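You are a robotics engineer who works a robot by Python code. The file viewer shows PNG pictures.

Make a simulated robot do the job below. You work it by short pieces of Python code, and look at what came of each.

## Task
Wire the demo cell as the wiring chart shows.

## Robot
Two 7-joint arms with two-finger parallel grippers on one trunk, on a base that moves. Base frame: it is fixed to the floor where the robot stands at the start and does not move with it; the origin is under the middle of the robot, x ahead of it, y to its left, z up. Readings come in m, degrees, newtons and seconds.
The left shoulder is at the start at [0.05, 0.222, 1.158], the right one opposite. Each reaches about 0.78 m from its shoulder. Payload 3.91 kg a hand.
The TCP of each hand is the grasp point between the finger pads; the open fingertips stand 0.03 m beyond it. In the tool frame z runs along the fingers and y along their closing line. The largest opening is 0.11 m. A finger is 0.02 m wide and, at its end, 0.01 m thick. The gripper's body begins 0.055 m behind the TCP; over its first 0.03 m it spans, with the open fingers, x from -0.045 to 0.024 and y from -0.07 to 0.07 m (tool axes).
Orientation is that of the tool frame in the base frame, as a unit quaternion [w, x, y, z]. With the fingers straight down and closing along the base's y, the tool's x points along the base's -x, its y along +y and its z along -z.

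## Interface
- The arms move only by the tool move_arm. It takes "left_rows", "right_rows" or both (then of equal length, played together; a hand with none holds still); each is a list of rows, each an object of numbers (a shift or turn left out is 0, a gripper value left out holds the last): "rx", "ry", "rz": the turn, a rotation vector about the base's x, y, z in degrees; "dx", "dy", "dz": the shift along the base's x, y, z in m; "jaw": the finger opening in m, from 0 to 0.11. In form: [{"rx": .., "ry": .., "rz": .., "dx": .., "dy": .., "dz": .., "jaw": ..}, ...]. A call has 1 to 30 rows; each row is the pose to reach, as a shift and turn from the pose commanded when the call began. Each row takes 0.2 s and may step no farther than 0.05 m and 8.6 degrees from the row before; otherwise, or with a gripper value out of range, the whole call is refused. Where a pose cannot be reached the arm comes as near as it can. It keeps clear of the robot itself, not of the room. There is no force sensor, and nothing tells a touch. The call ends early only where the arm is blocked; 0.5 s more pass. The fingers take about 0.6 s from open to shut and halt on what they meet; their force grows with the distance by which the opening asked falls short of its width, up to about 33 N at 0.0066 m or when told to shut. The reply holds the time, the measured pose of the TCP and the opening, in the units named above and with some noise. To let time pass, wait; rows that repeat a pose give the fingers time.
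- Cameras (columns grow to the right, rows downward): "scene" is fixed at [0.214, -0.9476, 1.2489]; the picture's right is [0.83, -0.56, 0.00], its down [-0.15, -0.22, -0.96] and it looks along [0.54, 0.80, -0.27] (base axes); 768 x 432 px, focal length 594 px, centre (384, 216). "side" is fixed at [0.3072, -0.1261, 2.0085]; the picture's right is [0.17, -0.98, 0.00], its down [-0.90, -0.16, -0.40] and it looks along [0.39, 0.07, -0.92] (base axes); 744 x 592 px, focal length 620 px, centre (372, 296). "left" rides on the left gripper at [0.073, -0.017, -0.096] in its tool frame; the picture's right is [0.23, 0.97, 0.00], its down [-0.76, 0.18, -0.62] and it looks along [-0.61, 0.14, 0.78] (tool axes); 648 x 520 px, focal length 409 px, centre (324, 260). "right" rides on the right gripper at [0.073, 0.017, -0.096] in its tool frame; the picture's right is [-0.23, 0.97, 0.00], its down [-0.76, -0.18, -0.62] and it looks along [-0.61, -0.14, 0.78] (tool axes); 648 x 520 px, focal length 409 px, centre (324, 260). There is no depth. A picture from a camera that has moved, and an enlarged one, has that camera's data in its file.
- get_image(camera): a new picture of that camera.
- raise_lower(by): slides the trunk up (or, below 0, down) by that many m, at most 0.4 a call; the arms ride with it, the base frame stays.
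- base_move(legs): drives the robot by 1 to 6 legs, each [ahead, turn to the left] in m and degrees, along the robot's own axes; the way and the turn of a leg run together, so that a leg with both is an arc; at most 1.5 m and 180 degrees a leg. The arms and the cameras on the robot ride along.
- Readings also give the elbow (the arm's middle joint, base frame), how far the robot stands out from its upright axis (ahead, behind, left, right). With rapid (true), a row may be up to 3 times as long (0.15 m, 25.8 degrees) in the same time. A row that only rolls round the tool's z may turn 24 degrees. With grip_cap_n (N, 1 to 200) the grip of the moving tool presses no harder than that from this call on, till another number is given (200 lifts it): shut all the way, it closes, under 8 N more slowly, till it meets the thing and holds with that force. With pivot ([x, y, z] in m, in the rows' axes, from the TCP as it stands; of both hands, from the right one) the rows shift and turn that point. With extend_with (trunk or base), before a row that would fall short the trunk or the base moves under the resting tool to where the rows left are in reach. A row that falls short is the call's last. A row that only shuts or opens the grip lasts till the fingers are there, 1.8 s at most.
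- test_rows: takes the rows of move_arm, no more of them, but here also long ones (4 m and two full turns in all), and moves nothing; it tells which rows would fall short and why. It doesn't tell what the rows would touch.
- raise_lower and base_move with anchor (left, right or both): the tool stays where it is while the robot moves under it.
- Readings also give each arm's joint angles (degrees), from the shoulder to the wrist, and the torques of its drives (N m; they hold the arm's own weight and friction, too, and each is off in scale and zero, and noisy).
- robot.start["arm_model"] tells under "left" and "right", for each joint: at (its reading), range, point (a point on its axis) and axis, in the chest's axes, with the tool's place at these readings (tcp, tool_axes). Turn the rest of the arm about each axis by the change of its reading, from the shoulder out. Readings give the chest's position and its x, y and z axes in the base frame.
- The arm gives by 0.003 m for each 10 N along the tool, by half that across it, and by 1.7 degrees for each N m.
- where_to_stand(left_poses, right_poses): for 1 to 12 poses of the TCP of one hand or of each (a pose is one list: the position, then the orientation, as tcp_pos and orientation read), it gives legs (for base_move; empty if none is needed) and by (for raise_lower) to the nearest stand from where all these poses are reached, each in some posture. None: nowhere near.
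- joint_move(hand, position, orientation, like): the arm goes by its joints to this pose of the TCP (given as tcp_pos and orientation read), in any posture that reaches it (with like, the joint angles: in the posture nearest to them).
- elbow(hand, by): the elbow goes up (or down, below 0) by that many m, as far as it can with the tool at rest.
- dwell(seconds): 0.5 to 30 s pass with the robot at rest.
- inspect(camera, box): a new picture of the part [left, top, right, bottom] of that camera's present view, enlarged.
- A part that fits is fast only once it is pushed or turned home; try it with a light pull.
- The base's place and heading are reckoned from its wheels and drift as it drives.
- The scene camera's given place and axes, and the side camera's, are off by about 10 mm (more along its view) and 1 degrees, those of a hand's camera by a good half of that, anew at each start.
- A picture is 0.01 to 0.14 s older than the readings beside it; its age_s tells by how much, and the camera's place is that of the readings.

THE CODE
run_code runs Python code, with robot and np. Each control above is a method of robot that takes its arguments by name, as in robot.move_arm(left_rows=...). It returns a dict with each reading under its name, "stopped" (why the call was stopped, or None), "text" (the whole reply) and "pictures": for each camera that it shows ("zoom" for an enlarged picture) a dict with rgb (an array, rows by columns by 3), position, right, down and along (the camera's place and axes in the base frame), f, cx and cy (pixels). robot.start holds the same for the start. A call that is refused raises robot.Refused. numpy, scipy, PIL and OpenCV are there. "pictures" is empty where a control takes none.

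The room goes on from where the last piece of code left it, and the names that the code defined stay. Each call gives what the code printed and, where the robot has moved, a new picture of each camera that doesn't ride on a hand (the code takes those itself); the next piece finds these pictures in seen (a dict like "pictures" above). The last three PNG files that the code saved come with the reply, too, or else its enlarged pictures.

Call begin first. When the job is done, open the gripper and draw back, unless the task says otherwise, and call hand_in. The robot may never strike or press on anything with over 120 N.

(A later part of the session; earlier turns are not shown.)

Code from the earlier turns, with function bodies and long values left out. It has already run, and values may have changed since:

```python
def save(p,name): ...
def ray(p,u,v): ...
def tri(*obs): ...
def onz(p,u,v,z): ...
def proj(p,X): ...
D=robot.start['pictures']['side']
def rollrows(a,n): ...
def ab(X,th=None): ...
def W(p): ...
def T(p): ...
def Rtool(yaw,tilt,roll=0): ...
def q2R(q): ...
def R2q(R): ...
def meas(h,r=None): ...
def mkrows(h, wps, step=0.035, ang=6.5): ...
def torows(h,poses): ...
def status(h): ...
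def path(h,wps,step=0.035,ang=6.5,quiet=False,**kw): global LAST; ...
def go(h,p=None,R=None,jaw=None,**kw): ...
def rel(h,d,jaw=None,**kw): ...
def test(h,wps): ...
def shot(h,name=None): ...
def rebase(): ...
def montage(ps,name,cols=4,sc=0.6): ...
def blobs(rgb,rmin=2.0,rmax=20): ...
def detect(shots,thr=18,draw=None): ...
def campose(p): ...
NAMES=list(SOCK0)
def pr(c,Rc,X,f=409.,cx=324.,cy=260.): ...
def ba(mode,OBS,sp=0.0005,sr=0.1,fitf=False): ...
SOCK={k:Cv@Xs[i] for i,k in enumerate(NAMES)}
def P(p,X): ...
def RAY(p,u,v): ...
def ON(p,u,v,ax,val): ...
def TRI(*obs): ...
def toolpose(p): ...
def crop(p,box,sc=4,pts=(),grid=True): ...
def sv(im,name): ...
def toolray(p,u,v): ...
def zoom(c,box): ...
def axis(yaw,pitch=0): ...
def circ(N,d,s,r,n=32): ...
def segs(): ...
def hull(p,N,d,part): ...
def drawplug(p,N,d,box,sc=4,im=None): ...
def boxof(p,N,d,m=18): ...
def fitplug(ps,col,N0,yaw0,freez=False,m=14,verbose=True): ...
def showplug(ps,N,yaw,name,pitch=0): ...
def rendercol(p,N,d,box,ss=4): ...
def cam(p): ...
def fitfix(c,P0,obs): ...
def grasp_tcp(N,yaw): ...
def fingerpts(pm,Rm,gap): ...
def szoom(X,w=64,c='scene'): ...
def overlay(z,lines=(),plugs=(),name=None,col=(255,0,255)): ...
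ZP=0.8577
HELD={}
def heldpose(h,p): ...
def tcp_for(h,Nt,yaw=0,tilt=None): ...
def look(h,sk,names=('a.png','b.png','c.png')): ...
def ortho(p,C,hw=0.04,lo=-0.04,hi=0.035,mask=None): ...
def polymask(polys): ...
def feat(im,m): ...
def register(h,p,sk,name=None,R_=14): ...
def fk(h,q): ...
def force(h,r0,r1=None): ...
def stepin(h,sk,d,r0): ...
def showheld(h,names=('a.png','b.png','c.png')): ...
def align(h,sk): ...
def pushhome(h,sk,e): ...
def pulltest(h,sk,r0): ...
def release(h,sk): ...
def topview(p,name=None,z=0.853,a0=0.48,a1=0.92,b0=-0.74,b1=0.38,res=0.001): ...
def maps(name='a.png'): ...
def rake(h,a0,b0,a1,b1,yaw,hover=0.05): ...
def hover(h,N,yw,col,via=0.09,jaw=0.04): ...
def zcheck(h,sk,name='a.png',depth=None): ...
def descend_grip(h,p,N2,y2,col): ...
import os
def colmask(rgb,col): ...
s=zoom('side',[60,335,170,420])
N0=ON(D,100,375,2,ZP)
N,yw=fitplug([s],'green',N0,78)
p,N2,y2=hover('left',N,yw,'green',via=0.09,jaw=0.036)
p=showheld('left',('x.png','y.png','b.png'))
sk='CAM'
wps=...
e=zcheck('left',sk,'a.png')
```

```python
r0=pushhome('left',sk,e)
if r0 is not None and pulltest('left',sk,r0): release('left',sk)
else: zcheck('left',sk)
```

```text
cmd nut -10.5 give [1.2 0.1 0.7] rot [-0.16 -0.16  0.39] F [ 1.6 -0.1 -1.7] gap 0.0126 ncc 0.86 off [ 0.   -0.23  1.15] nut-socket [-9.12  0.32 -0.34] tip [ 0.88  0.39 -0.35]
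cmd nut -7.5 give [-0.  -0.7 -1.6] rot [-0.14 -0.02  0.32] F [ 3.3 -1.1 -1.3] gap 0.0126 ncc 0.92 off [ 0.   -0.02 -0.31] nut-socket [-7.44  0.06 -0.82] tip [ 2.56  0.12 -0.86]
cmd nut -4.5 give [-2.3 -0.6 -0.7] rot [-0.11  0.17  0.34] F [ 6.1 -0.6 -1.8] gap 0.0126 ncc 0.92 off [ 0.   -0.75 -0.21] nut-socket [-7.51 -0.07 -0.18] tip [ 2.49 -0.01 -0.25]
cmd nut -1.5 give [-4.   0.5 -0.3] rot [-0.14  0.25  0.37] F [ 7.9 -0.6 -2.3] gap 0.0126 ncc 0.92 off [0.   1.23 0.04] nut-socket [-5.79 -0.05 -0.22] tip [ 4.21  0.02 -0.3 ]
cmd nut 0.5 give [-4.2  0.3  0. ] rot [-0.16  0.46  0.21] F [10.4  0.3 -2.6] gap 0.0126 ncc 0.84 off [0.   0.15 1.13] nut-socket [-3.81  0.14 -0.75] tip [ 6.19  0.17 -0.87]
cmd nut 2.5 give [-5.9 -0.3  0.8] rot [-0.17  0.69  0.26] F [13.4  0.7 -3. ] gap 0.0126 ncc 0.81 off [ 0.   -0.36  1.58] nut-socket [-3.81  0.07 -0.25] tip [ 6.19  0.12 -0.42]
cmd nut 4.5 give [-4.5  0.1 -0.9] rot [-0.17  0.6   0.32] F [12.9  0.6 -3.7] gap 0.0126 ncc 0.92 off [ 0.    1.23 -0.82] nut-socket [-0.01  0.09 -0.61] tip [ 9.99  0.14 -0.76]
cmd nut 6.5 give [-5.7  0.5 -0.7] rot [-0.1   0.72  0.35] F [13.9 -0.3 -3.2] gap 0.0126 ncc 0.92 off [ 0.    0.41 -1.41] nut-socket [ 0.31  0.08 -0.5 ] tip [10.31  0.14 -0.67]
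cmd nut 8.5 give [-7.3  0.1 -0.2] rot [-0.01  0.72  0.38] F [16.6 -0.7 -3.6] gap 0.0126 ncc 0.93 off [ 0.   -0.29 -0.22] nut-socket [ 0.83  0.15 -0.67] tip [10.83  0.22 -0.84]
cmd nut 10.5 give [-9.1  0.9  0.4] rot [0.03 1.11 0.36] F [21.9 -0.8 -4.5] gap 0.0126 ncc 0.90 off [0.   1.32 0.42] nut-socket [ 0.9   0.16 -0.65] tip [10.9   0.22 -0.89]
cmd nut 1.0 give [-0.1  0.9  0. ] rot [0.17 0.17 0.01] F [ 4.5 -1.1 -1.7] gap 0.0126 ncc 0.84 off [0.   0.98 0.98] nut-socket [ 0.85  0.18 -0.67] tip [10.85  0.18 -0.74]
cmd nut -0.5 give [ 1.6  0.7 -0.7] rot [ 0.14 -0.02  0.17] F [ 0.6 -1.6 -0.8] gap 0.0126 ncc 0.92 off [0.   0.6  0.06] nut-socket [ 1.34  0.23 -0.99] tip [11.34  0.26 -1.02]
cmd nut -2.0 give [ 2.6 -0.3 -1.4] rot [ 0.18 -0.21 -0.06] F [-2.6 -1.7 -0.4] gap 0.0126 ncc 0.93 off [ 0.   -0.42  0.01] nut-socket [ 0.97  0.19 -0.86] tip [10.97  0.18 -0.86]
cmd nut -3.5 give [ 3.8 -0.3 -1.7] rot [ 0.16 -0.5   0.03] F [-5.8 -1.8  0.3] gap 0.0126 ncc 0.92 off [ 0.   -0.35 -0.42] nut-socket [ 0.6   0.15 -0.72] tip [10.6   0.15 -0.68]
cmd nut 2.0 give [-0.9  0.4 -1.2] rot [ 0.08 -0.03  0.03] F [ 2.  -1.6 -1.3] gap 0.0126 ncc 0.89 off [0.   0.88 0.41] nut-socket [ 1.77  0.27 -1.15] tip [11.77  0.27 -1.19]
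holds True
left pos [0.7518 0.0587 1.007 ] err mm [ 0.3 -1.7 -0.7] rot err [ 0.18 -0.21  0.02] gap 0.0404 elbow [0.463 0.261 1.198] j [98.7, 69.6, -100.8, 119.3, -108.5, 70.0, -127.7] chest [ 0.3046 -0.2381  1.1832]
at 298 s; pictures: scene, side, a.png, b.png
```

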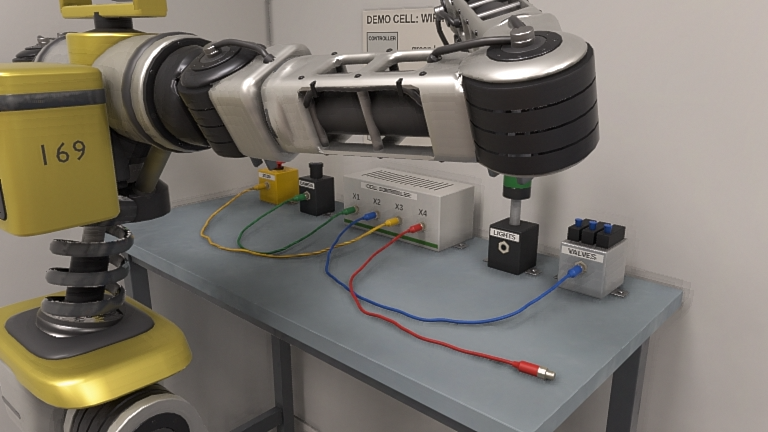

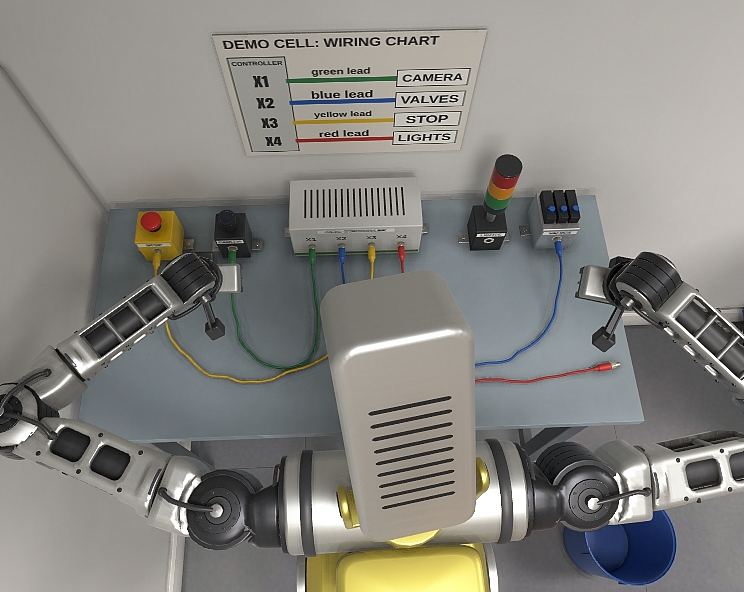

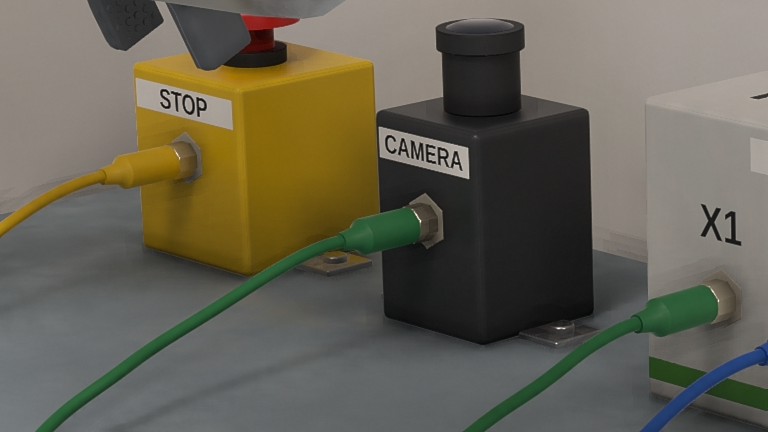

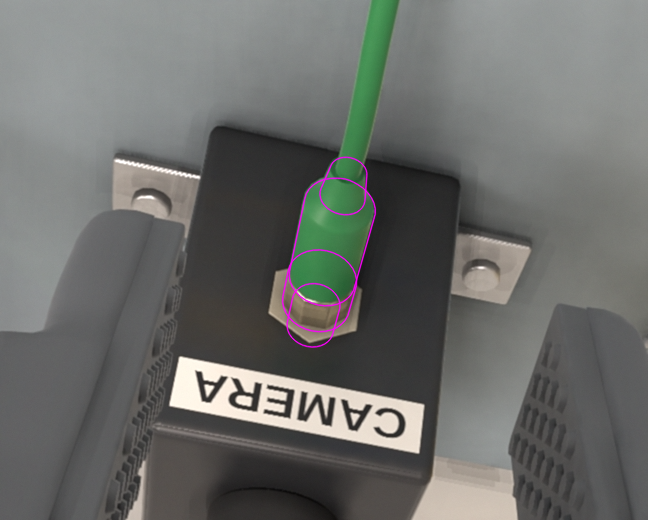

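```python
go('left',[0.66,0.04,1.09],Rtool(10,20))
s=zoom('side',[555,325,665,410]);N0=ON(D,616,365,2,ZP)
N,yw=fitplug([s],'red',N0,-80);showplug([s],N,yw,'c.png')
go('right',[0.63,-0.62,1.03],Rtool(-60,22))
p,N2,y2=hover('right',N,yw,'red',via=0.09,jaw=0.036)
```

```text
left pos [0.6594 0.0411 1.0896] err mm [-0.6  1.1 -0.4] rot err [ 0.04 -0.06 -0.11] gap 0.0404 elbow [0.438 0.267 1.223] j [113.8, 73.4, -94.7, 134.1, -91.3, 91.2, -111.4] chest [ 0.3035 -0.238   1.1811]
red N [ 0.6123 -0.6807  0.8577] yaw -81.1 cost 5.5
right pos [ 0.6317 -0.6222  1.0306] err mm [ 1.7 -2.2  0.6] rot err [ 0.02  0.01 -0.11] gap 0.0403 elbow [ 0.384 -0.755  1.181] j [107.3, 90.3, -101.3, 135.5, -107.0, 100.1, -75.8] chest [ 0.3035 -0.238   1.1811]
every row is in reach
right pos [ 0.6087 -0.6495  0.9166] err mm [ 1.3  0.  -1.7] rot err [ 0.1   0.06 -0.04] gap 0.0363 elbow [ 0.391 -0.754  1.174] j [90.6, 88.7, -112.5, 131.1, -124.5, 89.3, -50.0] chest [ 0.3034 -0.2379  1.1811]
red N [ 0.6142 -0.6809  0.8577] yaw -80.7 cost 27.4
at 303 s; pictures: scene, side, c.png, a.png, b.png
```

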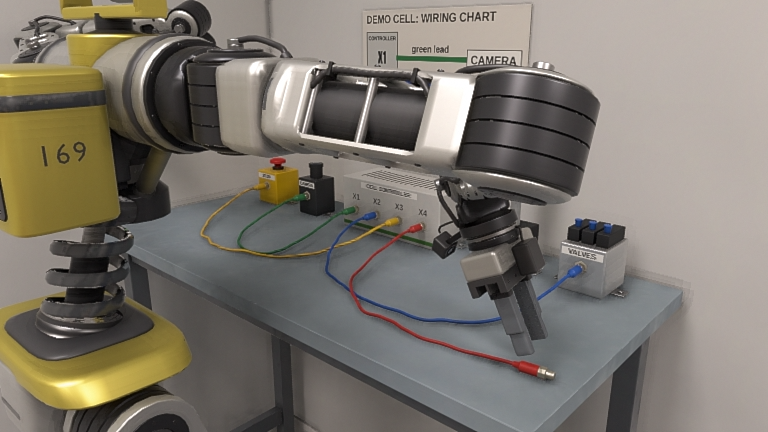

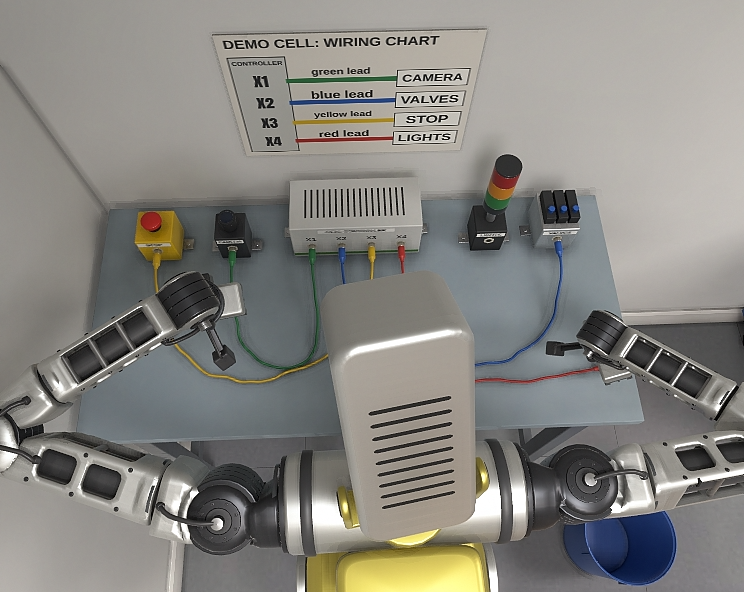

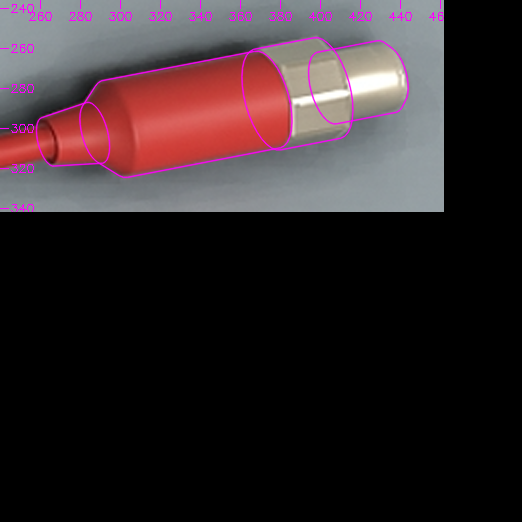

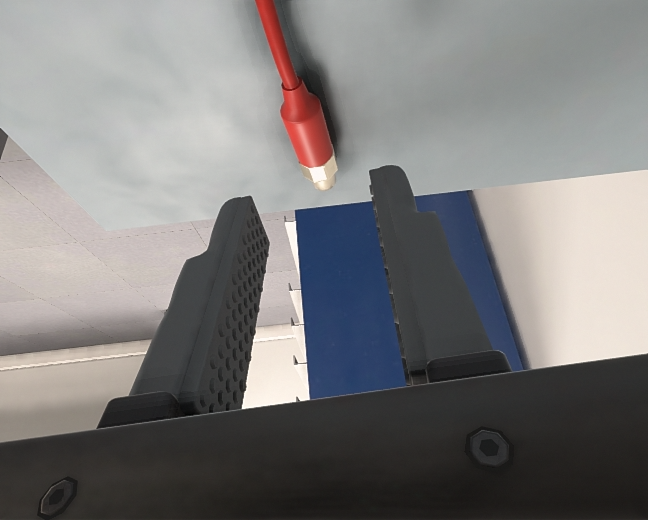

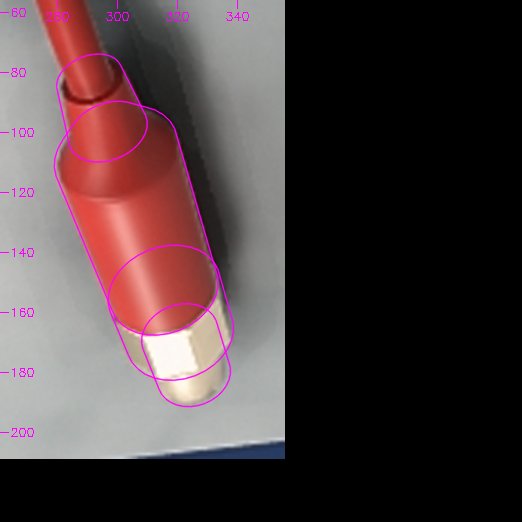

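```python
descend_grip('right',p,N2,y2,'red')
rel('right',[0.002,0.008,0.05],step=0.012)
p=showheld('right')
sk='LIGHTS'
wps=[tcp_for('right',[0.68,-0.64,0.94],-60),tcp_for('right',[0.76,-0.56,0.95],-30),tcp_for('right',[0.80,-0.48,0.925],-5),tcp_for('right',SOCK[sk]+[-0.045,0,0]),tcp_for('right',SOCK[sk]+[-0.026,0,0])]
test('right',wps)
```

```text
right pos [ 0.6098 -0.6483  0.8835] err mm [ 2.4 -1.1 -0.8] rot err [ 0.16 -0.06  0.15] gap 0.0363 elbow [ 0.401 -0.757  1.172] j [86.2, 86.0, -115.1, 128.7, -128.5, 84.4, -46.8] chest [ 0.3035 -0.238   1.1811]
F [ 0.4 -0.6 -1.4] tcp-G [-1.4688  0.4549  2.0454]
right pos [ 0.6097 -0.6483  0.8835] err mm [ 2.3 -1.1 -0.8] rot err [ 0.16 -0.06  0.15] gap 0.012 elbow [ 0.401 -0.757  1.172] j [86.1, 86.0, -115.1, 128.7, -128.5, 84.3, -46.8] chest [ 0.3035 -0.238   1.1811]
z reads [0.8853 0.8835 0.8853 0.8834 0.8853 0.8835]
red N [ 0.6124 -0.6803  0.8586] yaw -81.3 cost 33.7
held (array([-0.0173,  0.    ,  0.0374]), array([-0.908,  0.   ,  0.419]))
right pos [ 0.6106 -0.6406  0.9337] err mm [ 1.2 -1.4 -0.6] rot err [ 0.16 -0.06  0.15] gap 0.012 elbow [ 0.393 -0.755  1.176] j [90.7, 88.1, -108.7, 133.0, -121.7, 92.8, -49.9] chest [ 0.3035 -0.2379  1.1811]
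every row is in reach
at 307 s; pictures: scene, side, a.png, b.png, c.png
```

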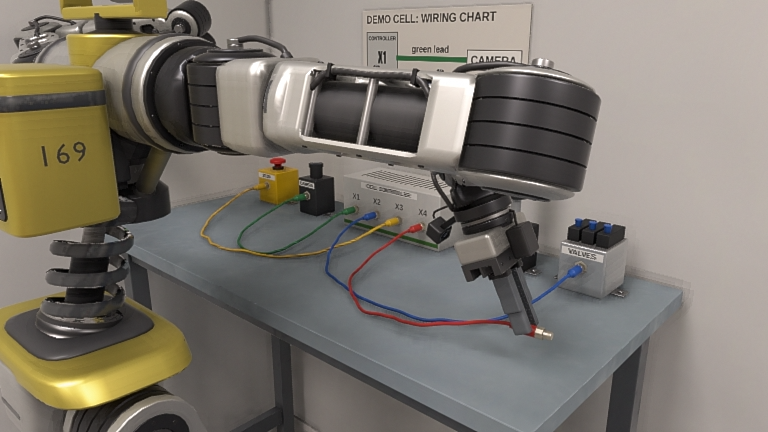

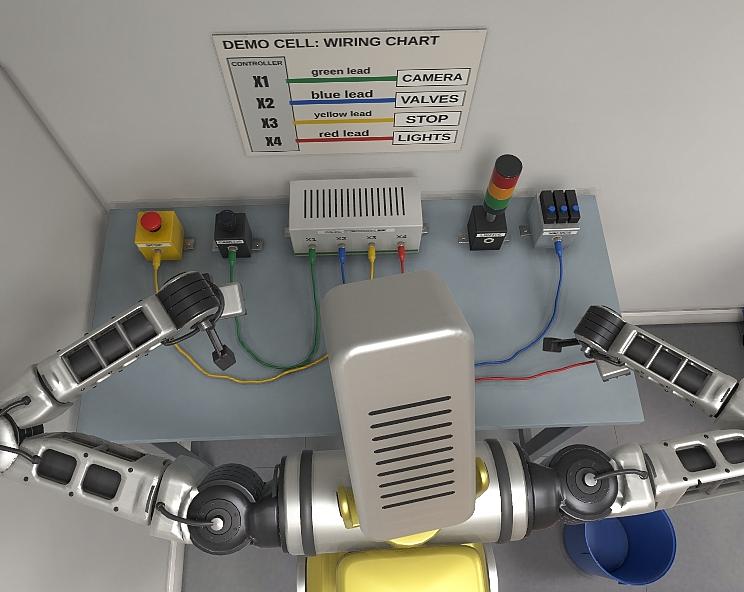

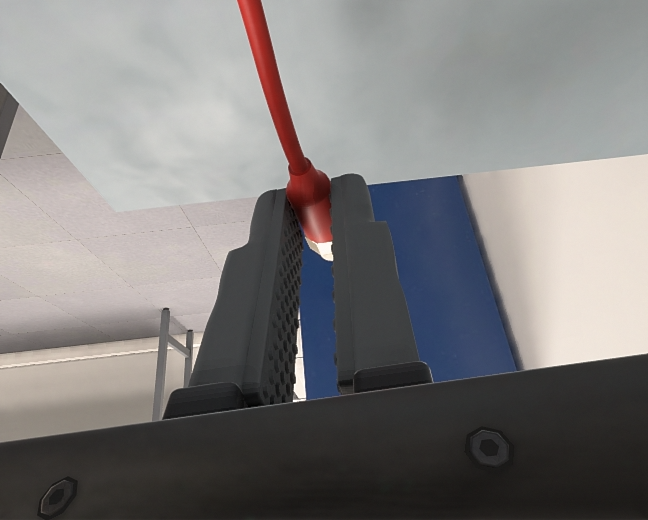

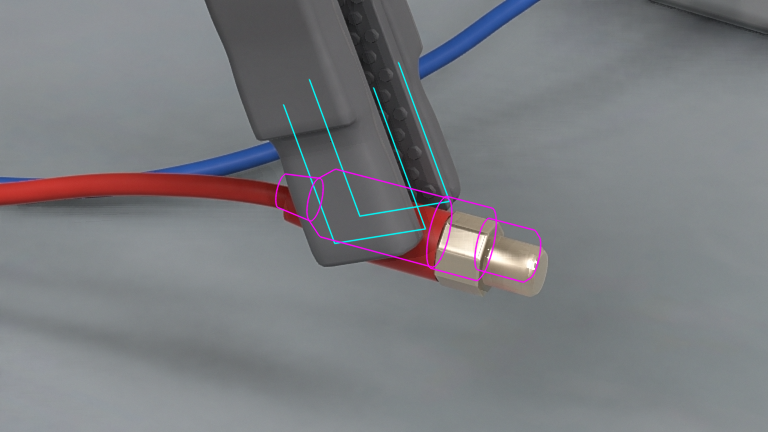

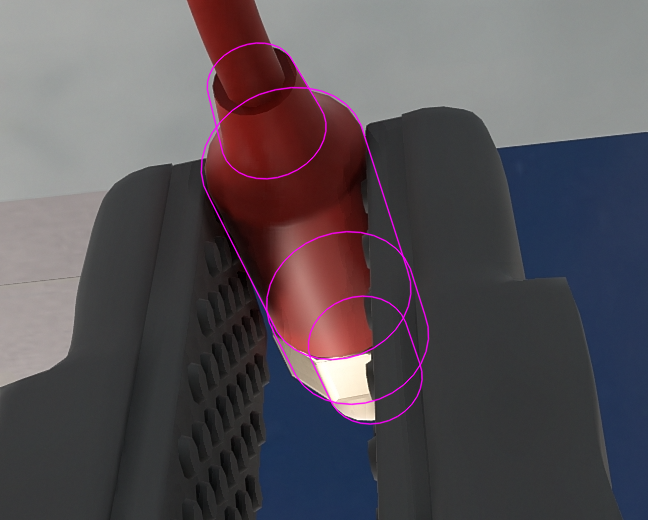

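```python
HELD['right']=(HELD['right'][0]+[-0.0007,0,0.0011],HELD['right'][1])
wps=[tcp_for('right',[0.68,-0.64,0.94],-60),tcp_for('right',[0.76,-0.56,0.95],-30),tcp_for('right',[0.80,-0.48,0.925],-5),tcp_for('right',SOCK[sk]+[-0.045,0,0]),tcp_for('right',SOCK[sk]+[-0.026,0,0])]
path('right',[w+(None,) for w in wps],step=0.018,ang=4.5)
e=register('right',shot('right'),sk)
rel('right',[-0.006-e[0],-e[1]+0.0003,-e[2]*0.8],step=0.004,quiet=True)
e=zcheck('right',sk,'a.png')
save(szoom([0.85,-0.46,0.96],100),'b.png');save(szoom([0.85,-0.46,0.96],70,'side'),'c.png')
```

```text
right pos [ 0.8155 -0.4599  0.9221] err mm [ 0.7 -0.2 -0.1] rot err [0.21 0.26 0.13] gap 0.0121 elbow [ 0.559 -0.678  1.162] j [86.1, 52.5, -101.7, 105.1, -118.7, 63.2, -117.2] chest [ 0.3034 -0.2381  1.1811]
ncc 0.94 off [0.   0.35 1.55] nut-socket [-23.81  -0.72  -0.16] tip [-13.81  -0.7   -0.14]
ncc 0.96 off [ 0.    0.26 -0.52] nut-socket [-18.55   0.47   0.05] tip [-8.55  0.52  0.05]
px per mm 16.37735610709499
at 312 s; pictures: scene, side, a.png, b.png, c.png
```

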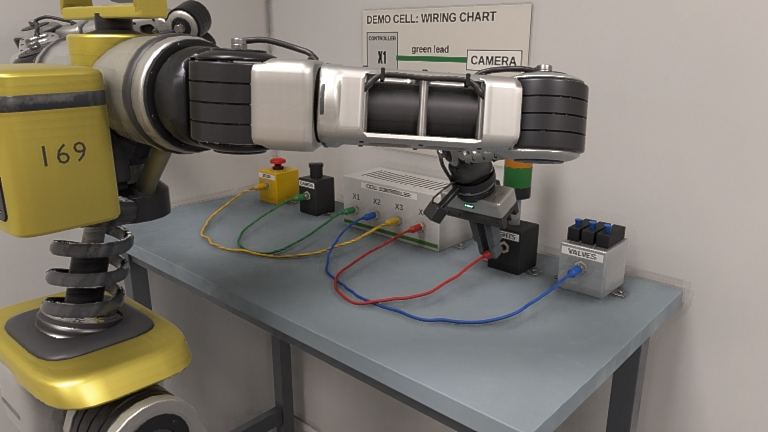

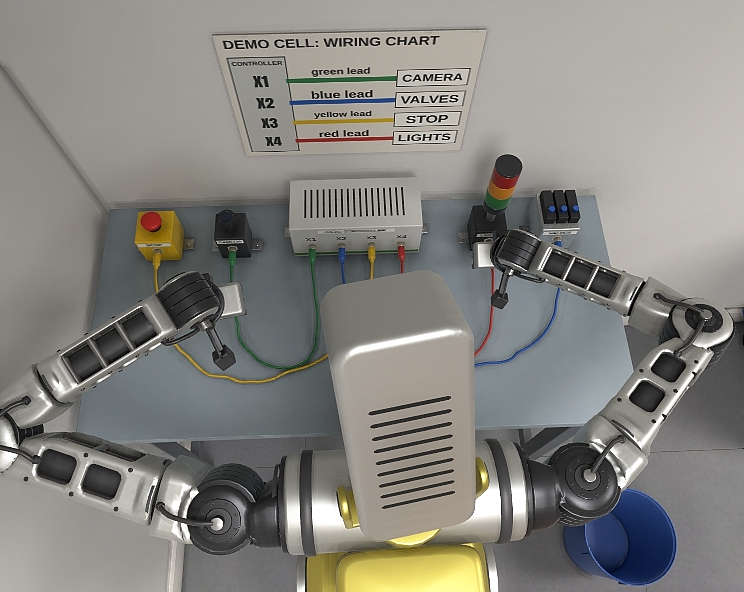

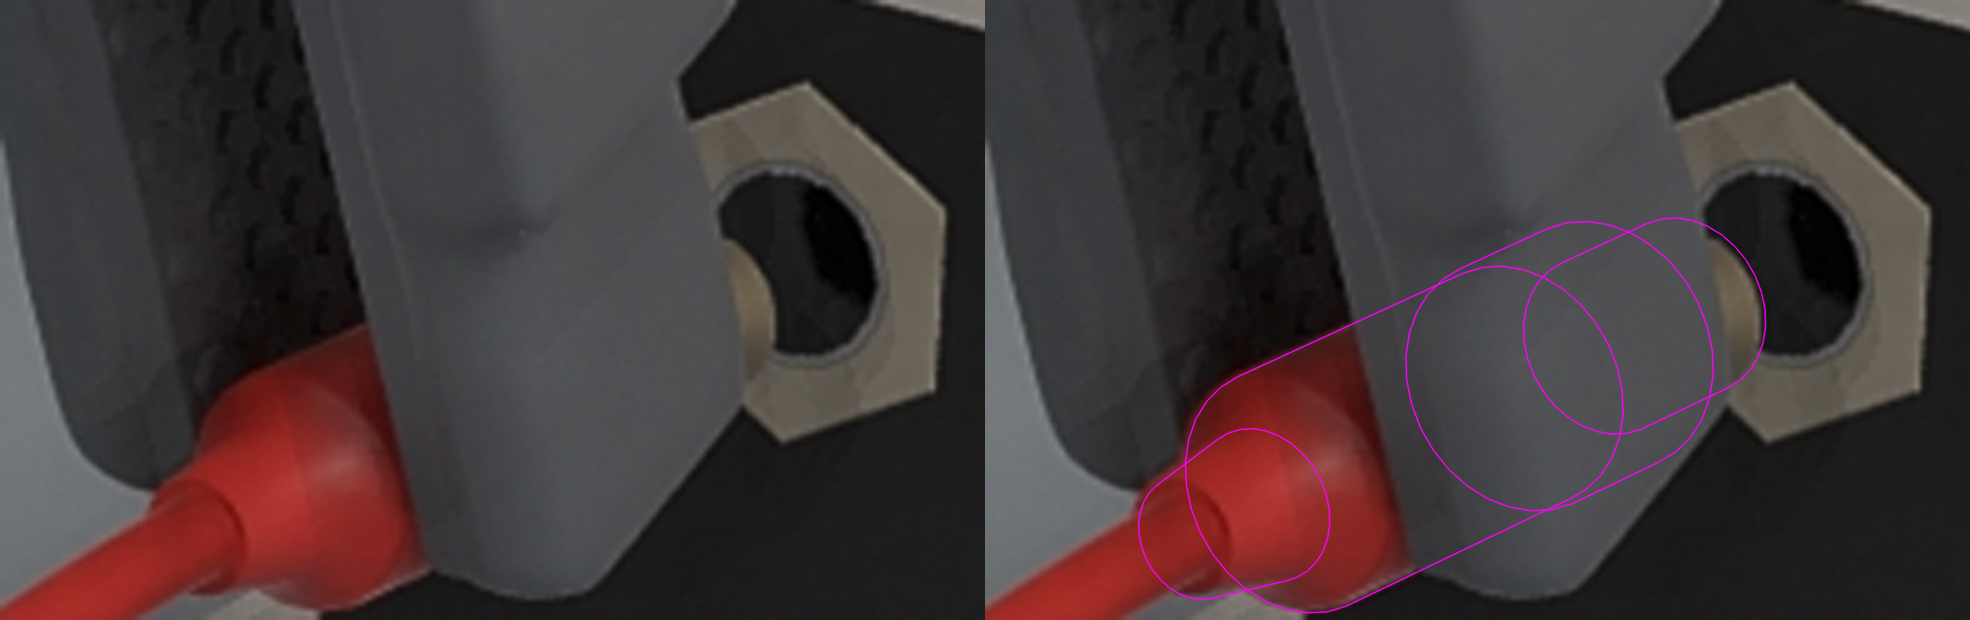

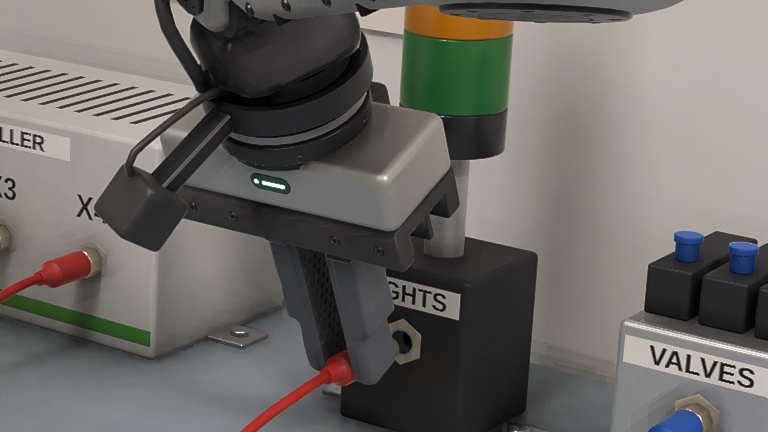

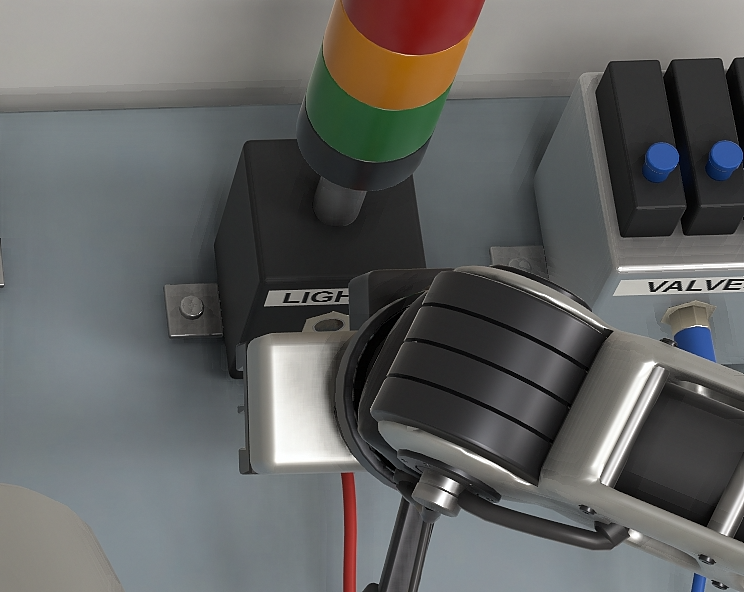

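```python
rel('right',[0.0045,-0.0004,0.0003],step=0.003,quiet=True);e=zcheck('right',sk,'c.png')
r0=pushhome('right',sk,e)
if r0 is not None and pulltest('right',sk,r0): release('right',sk)
else: zcheck('right',sk)
```

```text
ncc 0.95 off [ 0.   -0.29  1.04] nut-socket [-12.44   0.94   0.44] tip [-2.44  0.96  0.46]
px per mm 16.37735610709499
cmd nut -10.7 give [ 1.1 -0.5  0. ] rot [0.16 0.23 0.13] F [-0.1  0.6 -0.2] gap 0.012 ncc 0.96 off [ 0.    0.55 -0.08] nut-socket [-10.14  -1.27   0.21] tip [-0.14 -1.25  0.21]
cmd nut -7.7 give [-0.7  0.4  0.2] rot [0.24 0.28 0.37] F [ 1.7 -2.  -0.1] gap 0.012 ncc 0.96 off [0.   0.5  0.83] nut-socket [-8.67  0.19  0.07] tip [1.33 0.25 0.06]
cmd nut -4.7 give [-2.7 -0.   0.1] rot [0.37 0.46 0.35] F [ 2.9 -1.6  0.2] gap 0.012 ncc 0.96 off [ 0.   -0.25 -0.03] nut-socket [-7.86  0.34  0.34] tip [2.14 0.4  0.3 ]
cmd nut -1.7 give [-3.2 -0.   0.1] rot [0.32 0.66 0.31] F [ 6.9 -0.8 -1.5] gap 0.012 ncc 0.93 off [ 0.   -0.09  0.64] nut-socket [-5.07  0.18 -0.08] tip [ 4.92  0.24 -0.16]
cmd nut 0.3 give [-4.3 -0.1 -0.4] rot [0.23 0.65 0.12] F [10.4  0.2 -4.1] gap 0.012 ncc 0.85 off [ 0.   -0.89 -1.02] nut-socket [-4.43  0.24 -0.  ] tip [ 5.57  0.26 -0.08]
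cmd nut 2.3 give [-5.4  0.8  0. ] rot [0.21 0.99 0.33] F [12.3 -0.2 -2.2] gap 0.012 ncc 0.94 off [0.   0.71 0.23] nut-socket [-2.34  0.03 -0.44] tip [ 7.65  0.09 -0.57]
cmd nut 4.3 give [-4.6 -0.   0.6] rot [0.23 0.79 0.22] F [10.4 -0.7 -2.1] gap 0.012 ncc 0.90 off [ 0.   -0.59  0.11] nut-socket [-1.59  0.47  0.54] tip [8.41 0.5  0.44]
cmd nut 6.3 give [-5.1 -0.1  0.2] rot [0.33 1.02 0.34] F [13.5 -1.2 -3.1] gap 0.012 ncc 0.91 off [ 0.   -0.27  0.14] nut-socket [0.38 0.24 0.03] tip [10.38  0.3  -0.11]
cmd nut 8.3 give [-7.4 -0.3  0.2] rot [0.24 1.08 0.22] F [16.2  0.1 -3.6] gap 0.012 ncc 0.83 off [ 0.   -0.91 -0.25] nut-socket [-0.18  0.32  0.3 ] tip [9.82 0.35 0.15]
cmd nut 10.3 give [-9.1  0.1  0.5] rot [0.24 1.34 0.18] F [20.9  0.4 -5.9] gap 0.012 ncc 0.95 off [ 0.   -0.07  0.49] nut-socket [0.11 0.27 0.05] tip [10.11  0.3  -0.15]
cmd nut 1.0 give [-0.7 -0.6 -0.3] rot [0.34 0.51 0.33] F [ 0.4 -2.5  0.6] gap 0.012 ncc 0.82 off [ 0.   -1.22 -0.77] nut-socket [-0.2   0.22 -0.02] tip [ 9.8   0.28 -0.07]
cmd nut -0.5 give [ 0.8 -0.7 -0.4] rot [0.34 0.42 0.31] F [-1.8 -2.1  1.1] gap 0.012 ncc 0.82 off [ 0.   -1.24 -0.82] nut-socket [-0.17  0.21 -0.05] tip [ 9.83  0.26 -0.09]
cmd nut -2.0 give [3.  0.3 0.4] rot [0.34 0.2  0.28] F [-4.3 -2.6  2.8] gap 0.012 ncc 0.83 off [0.   0.81 1.59] nut-socket [ 1.38 -0.03 -0.54] tip [11.38  0.02 -0.54]
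cmd nut 2.0 give [-0.9  0.2  0.7] rot [0.41 0.53 0.41] F [ 2.8 -3.3  1.1] gap 0.012 ncc 0.77 off [0.   0.72 1.75] nut-socket [ 1.33 -0.01 -0.5 ] tip [11.33  0.07 -0.55]
holds True
right pos [ 0.7522 -0.4607  1.0063] err mm [-0.6 -1.  -1.1] rot err [ 0.22 -0.11 -0.09] gap 0.0404 elbow [ 0.523 -0.706  1.206] j [99.6, 61.2, -102.3, 123.3, -111.3, 73.5, -112.5] chest [ 0.3036 -0.2365  1.1849]
at 324 s; pictures: scene, side, c.png, a.png, b.png
```

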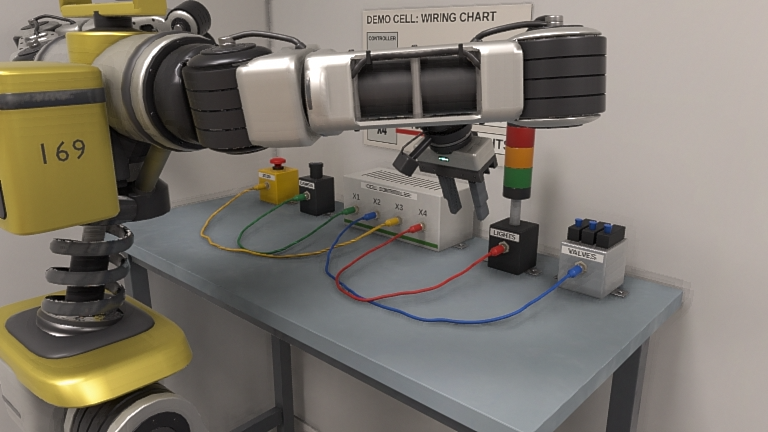

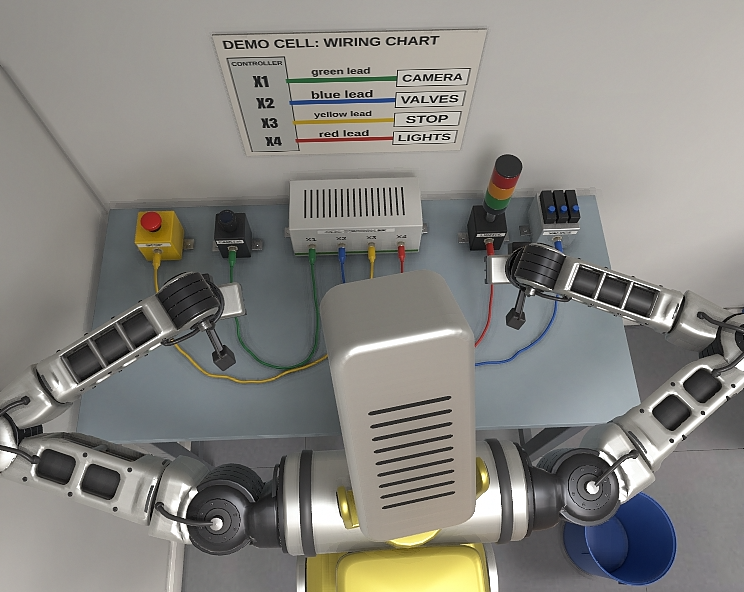

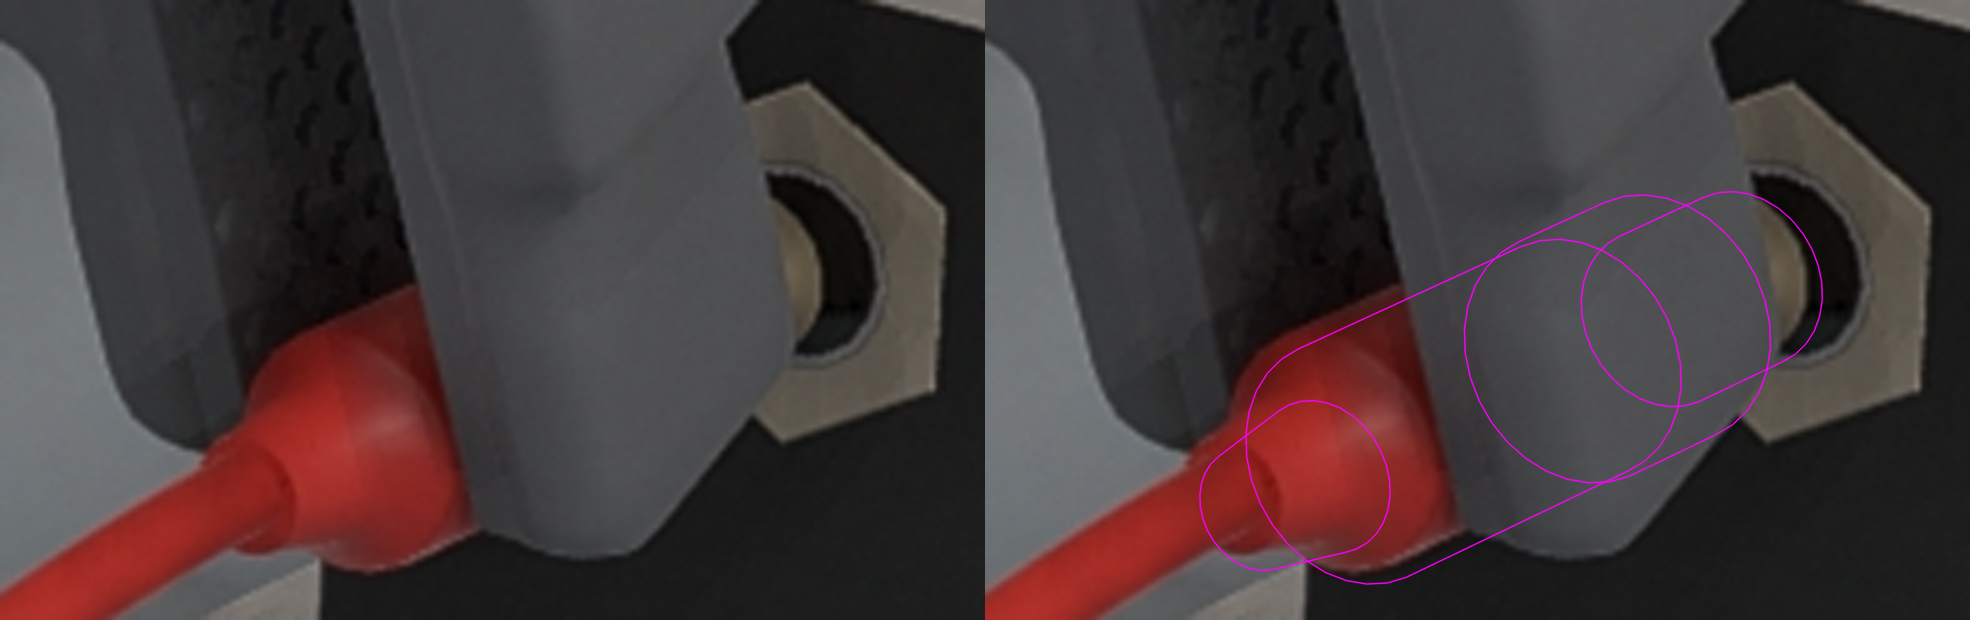

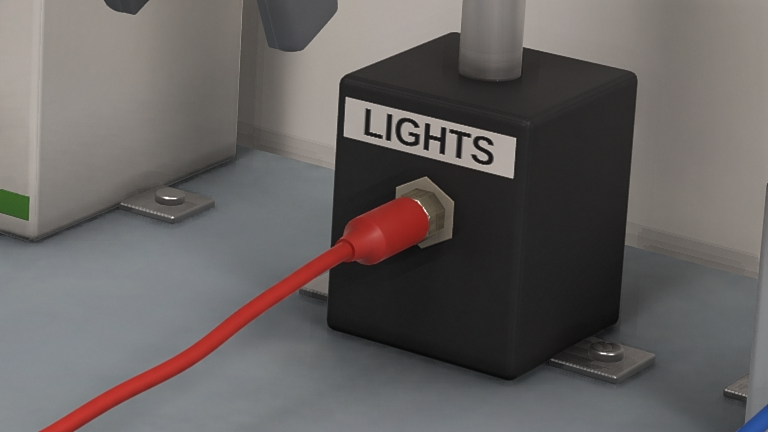

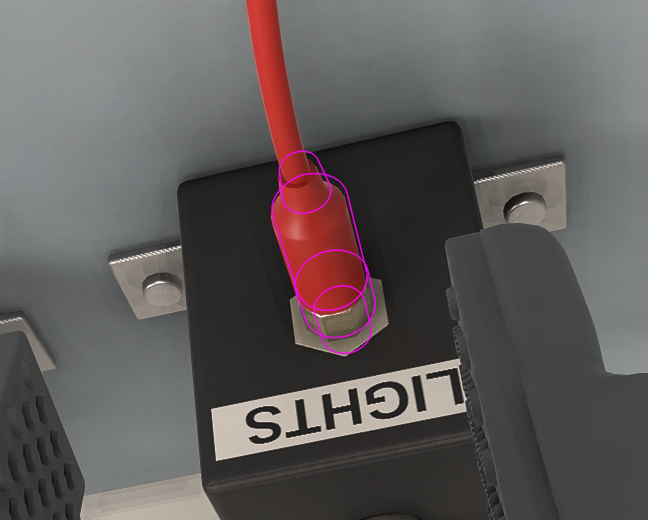

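```python
go('right',[0.64,-0.50,1.12],Rtool(-5,12),jaw=0.11)
go('left',[0.64,0.0,1.13],Rtool(5,12),jaw=0.11)
LAST=robot.dwell(seconds=5)
COL={'STOP':'yellow','CAM':'green','X1':'green','X2':'blue','X3':'yellow','X4':'red','LIGHTS':'red','VALVES':'blue'}
ims=[];X=np.array([1.,0,0])
for k in NAMES:
    z=szoom(SOCK[k]+[-0.02,0,0],62,'side');u,v=P(z,SOCK[k]+[-0.018,0,0]);box=np.array([int(u)-70,int(v)-100,int(u)+70,int(v)+100])
    a=crop(z,box,2,grid=False)[:400,:280];b=drawplug(z,SOCK[k],X,box,2,a.copy())
    z2=szoom(SOCK[k]+[-0.02,0,0]);u,v=P(z2,SOCK[k]+[-0.015,0,0]);box=np.array([int(u)-70,int(v)-70,int(u)+70,int(v)+70])
    ims.append(np.vstack([b,crop(z2,box,2,grid=False)]))
sv(np.vstack([np.hstack(ims[:4]),np.hstack(ims[4:])]),'a.png')
save(zoom('scene',[170,110,660,386]),'b.png')
save(zoom('scene',[240,145,340,201]),'c.png')
```

```text
right pos [ 0.6391 -0.5002  1.1181] err mm [-0.9 -0.2 -1.9] rot err [0.19 0.02 0.27] gap 0.1104 elbow [ 0.456 -0.736  1.226] j [115.4, 73.9, -88.6, 132.6, -78.1, 98.9, -114.4] chest [ 0.3036 -0.2365  1.1849]
left pos [0.6395 0.0018 1.1325] err mm [-0.5  1.8  2.5] rot err [0.08 0.16 0.11] gap 0.1098 elbow [0.475 0.25  1.252] j [117.6, 64.4, -89.5, 129.8, -75.8, 97.6, -110.1] chest [ 0.3034 -0.2364  1.1849]
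at 331 s; pictures: scene, side, a.png, b.png, c.png
```

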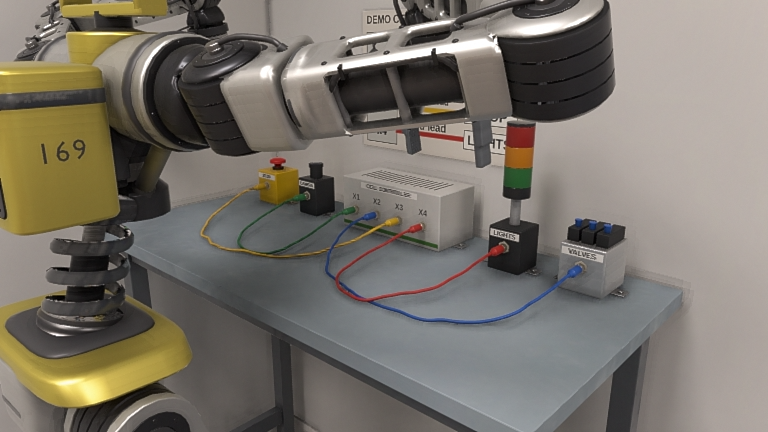

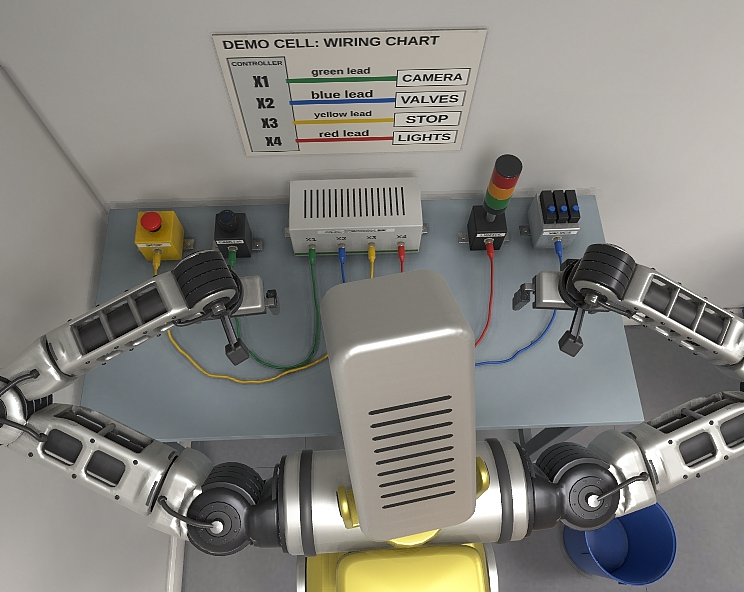

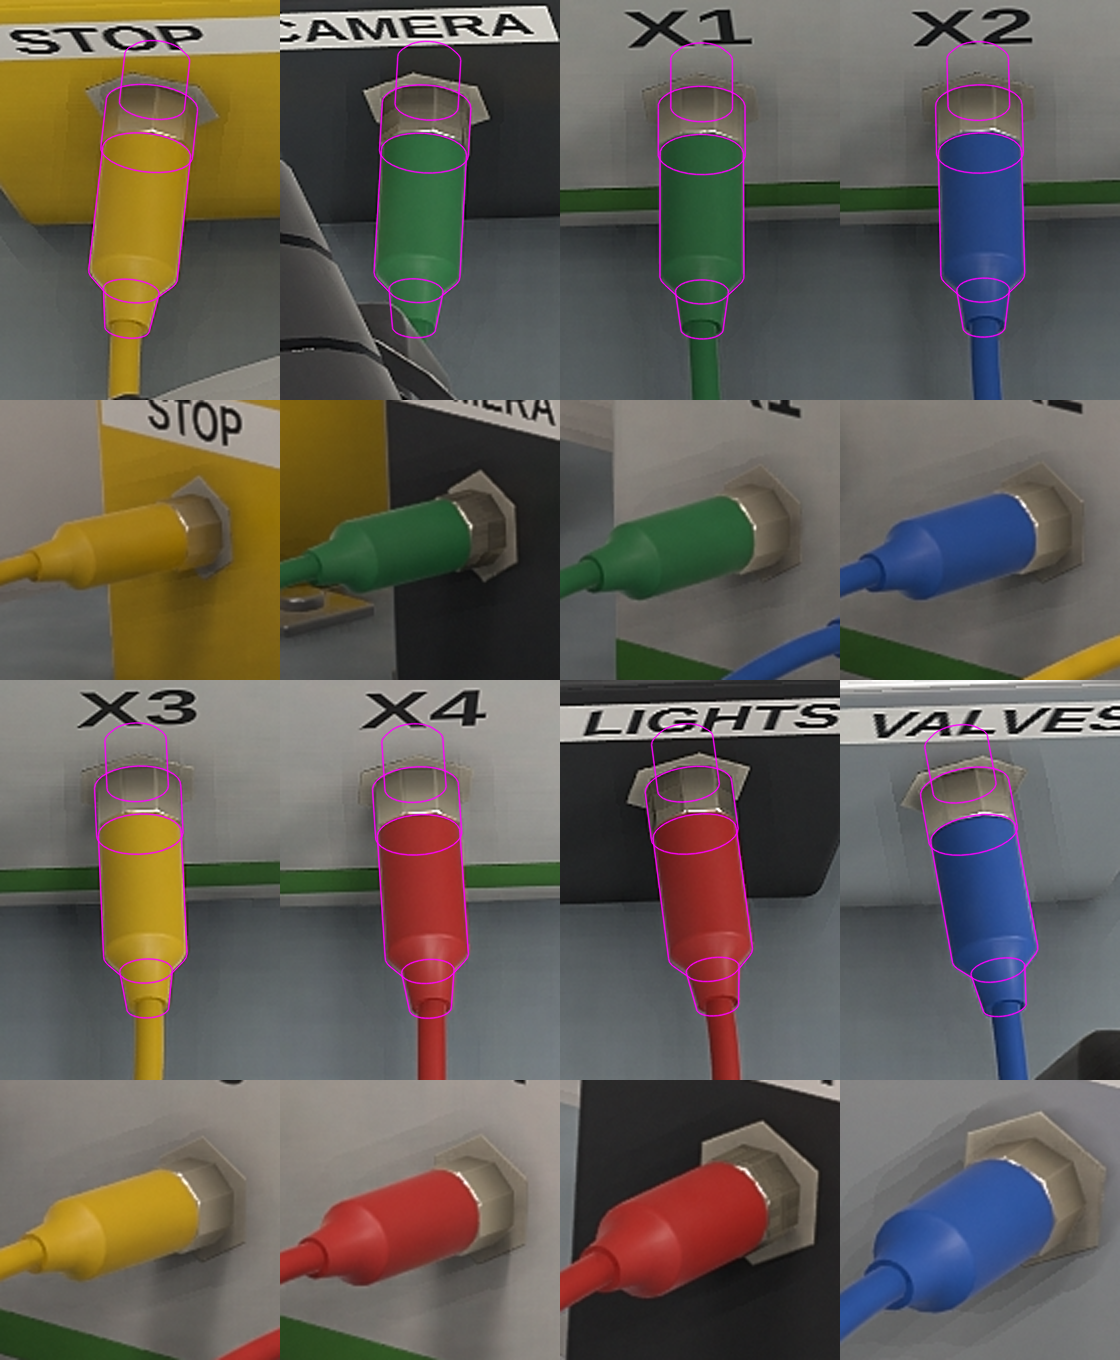

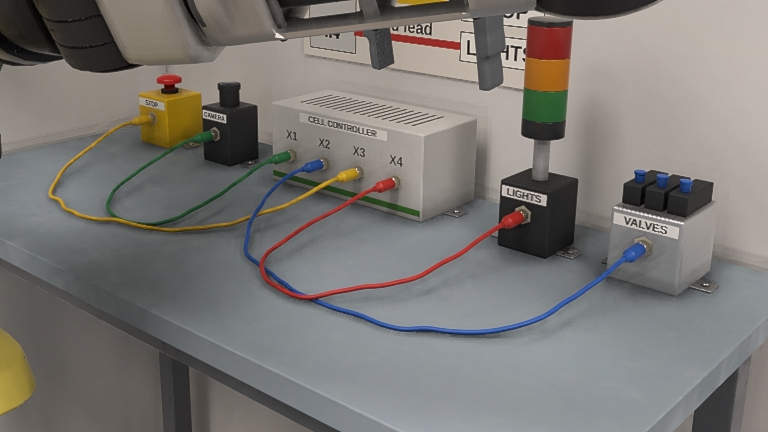

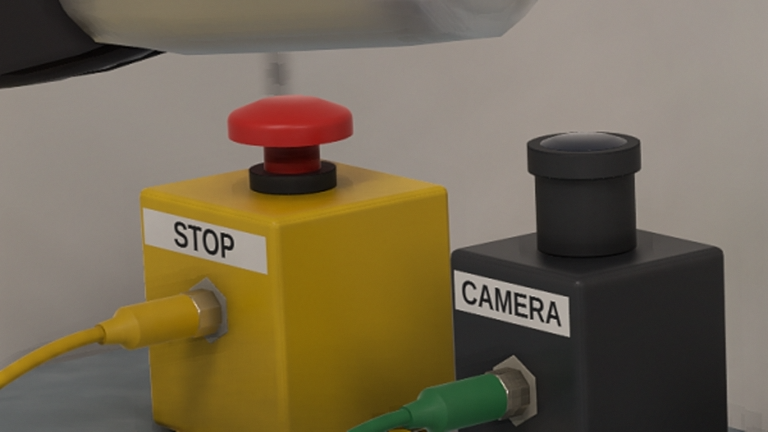

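Request:
hand_in()

```text
Handed in.
```

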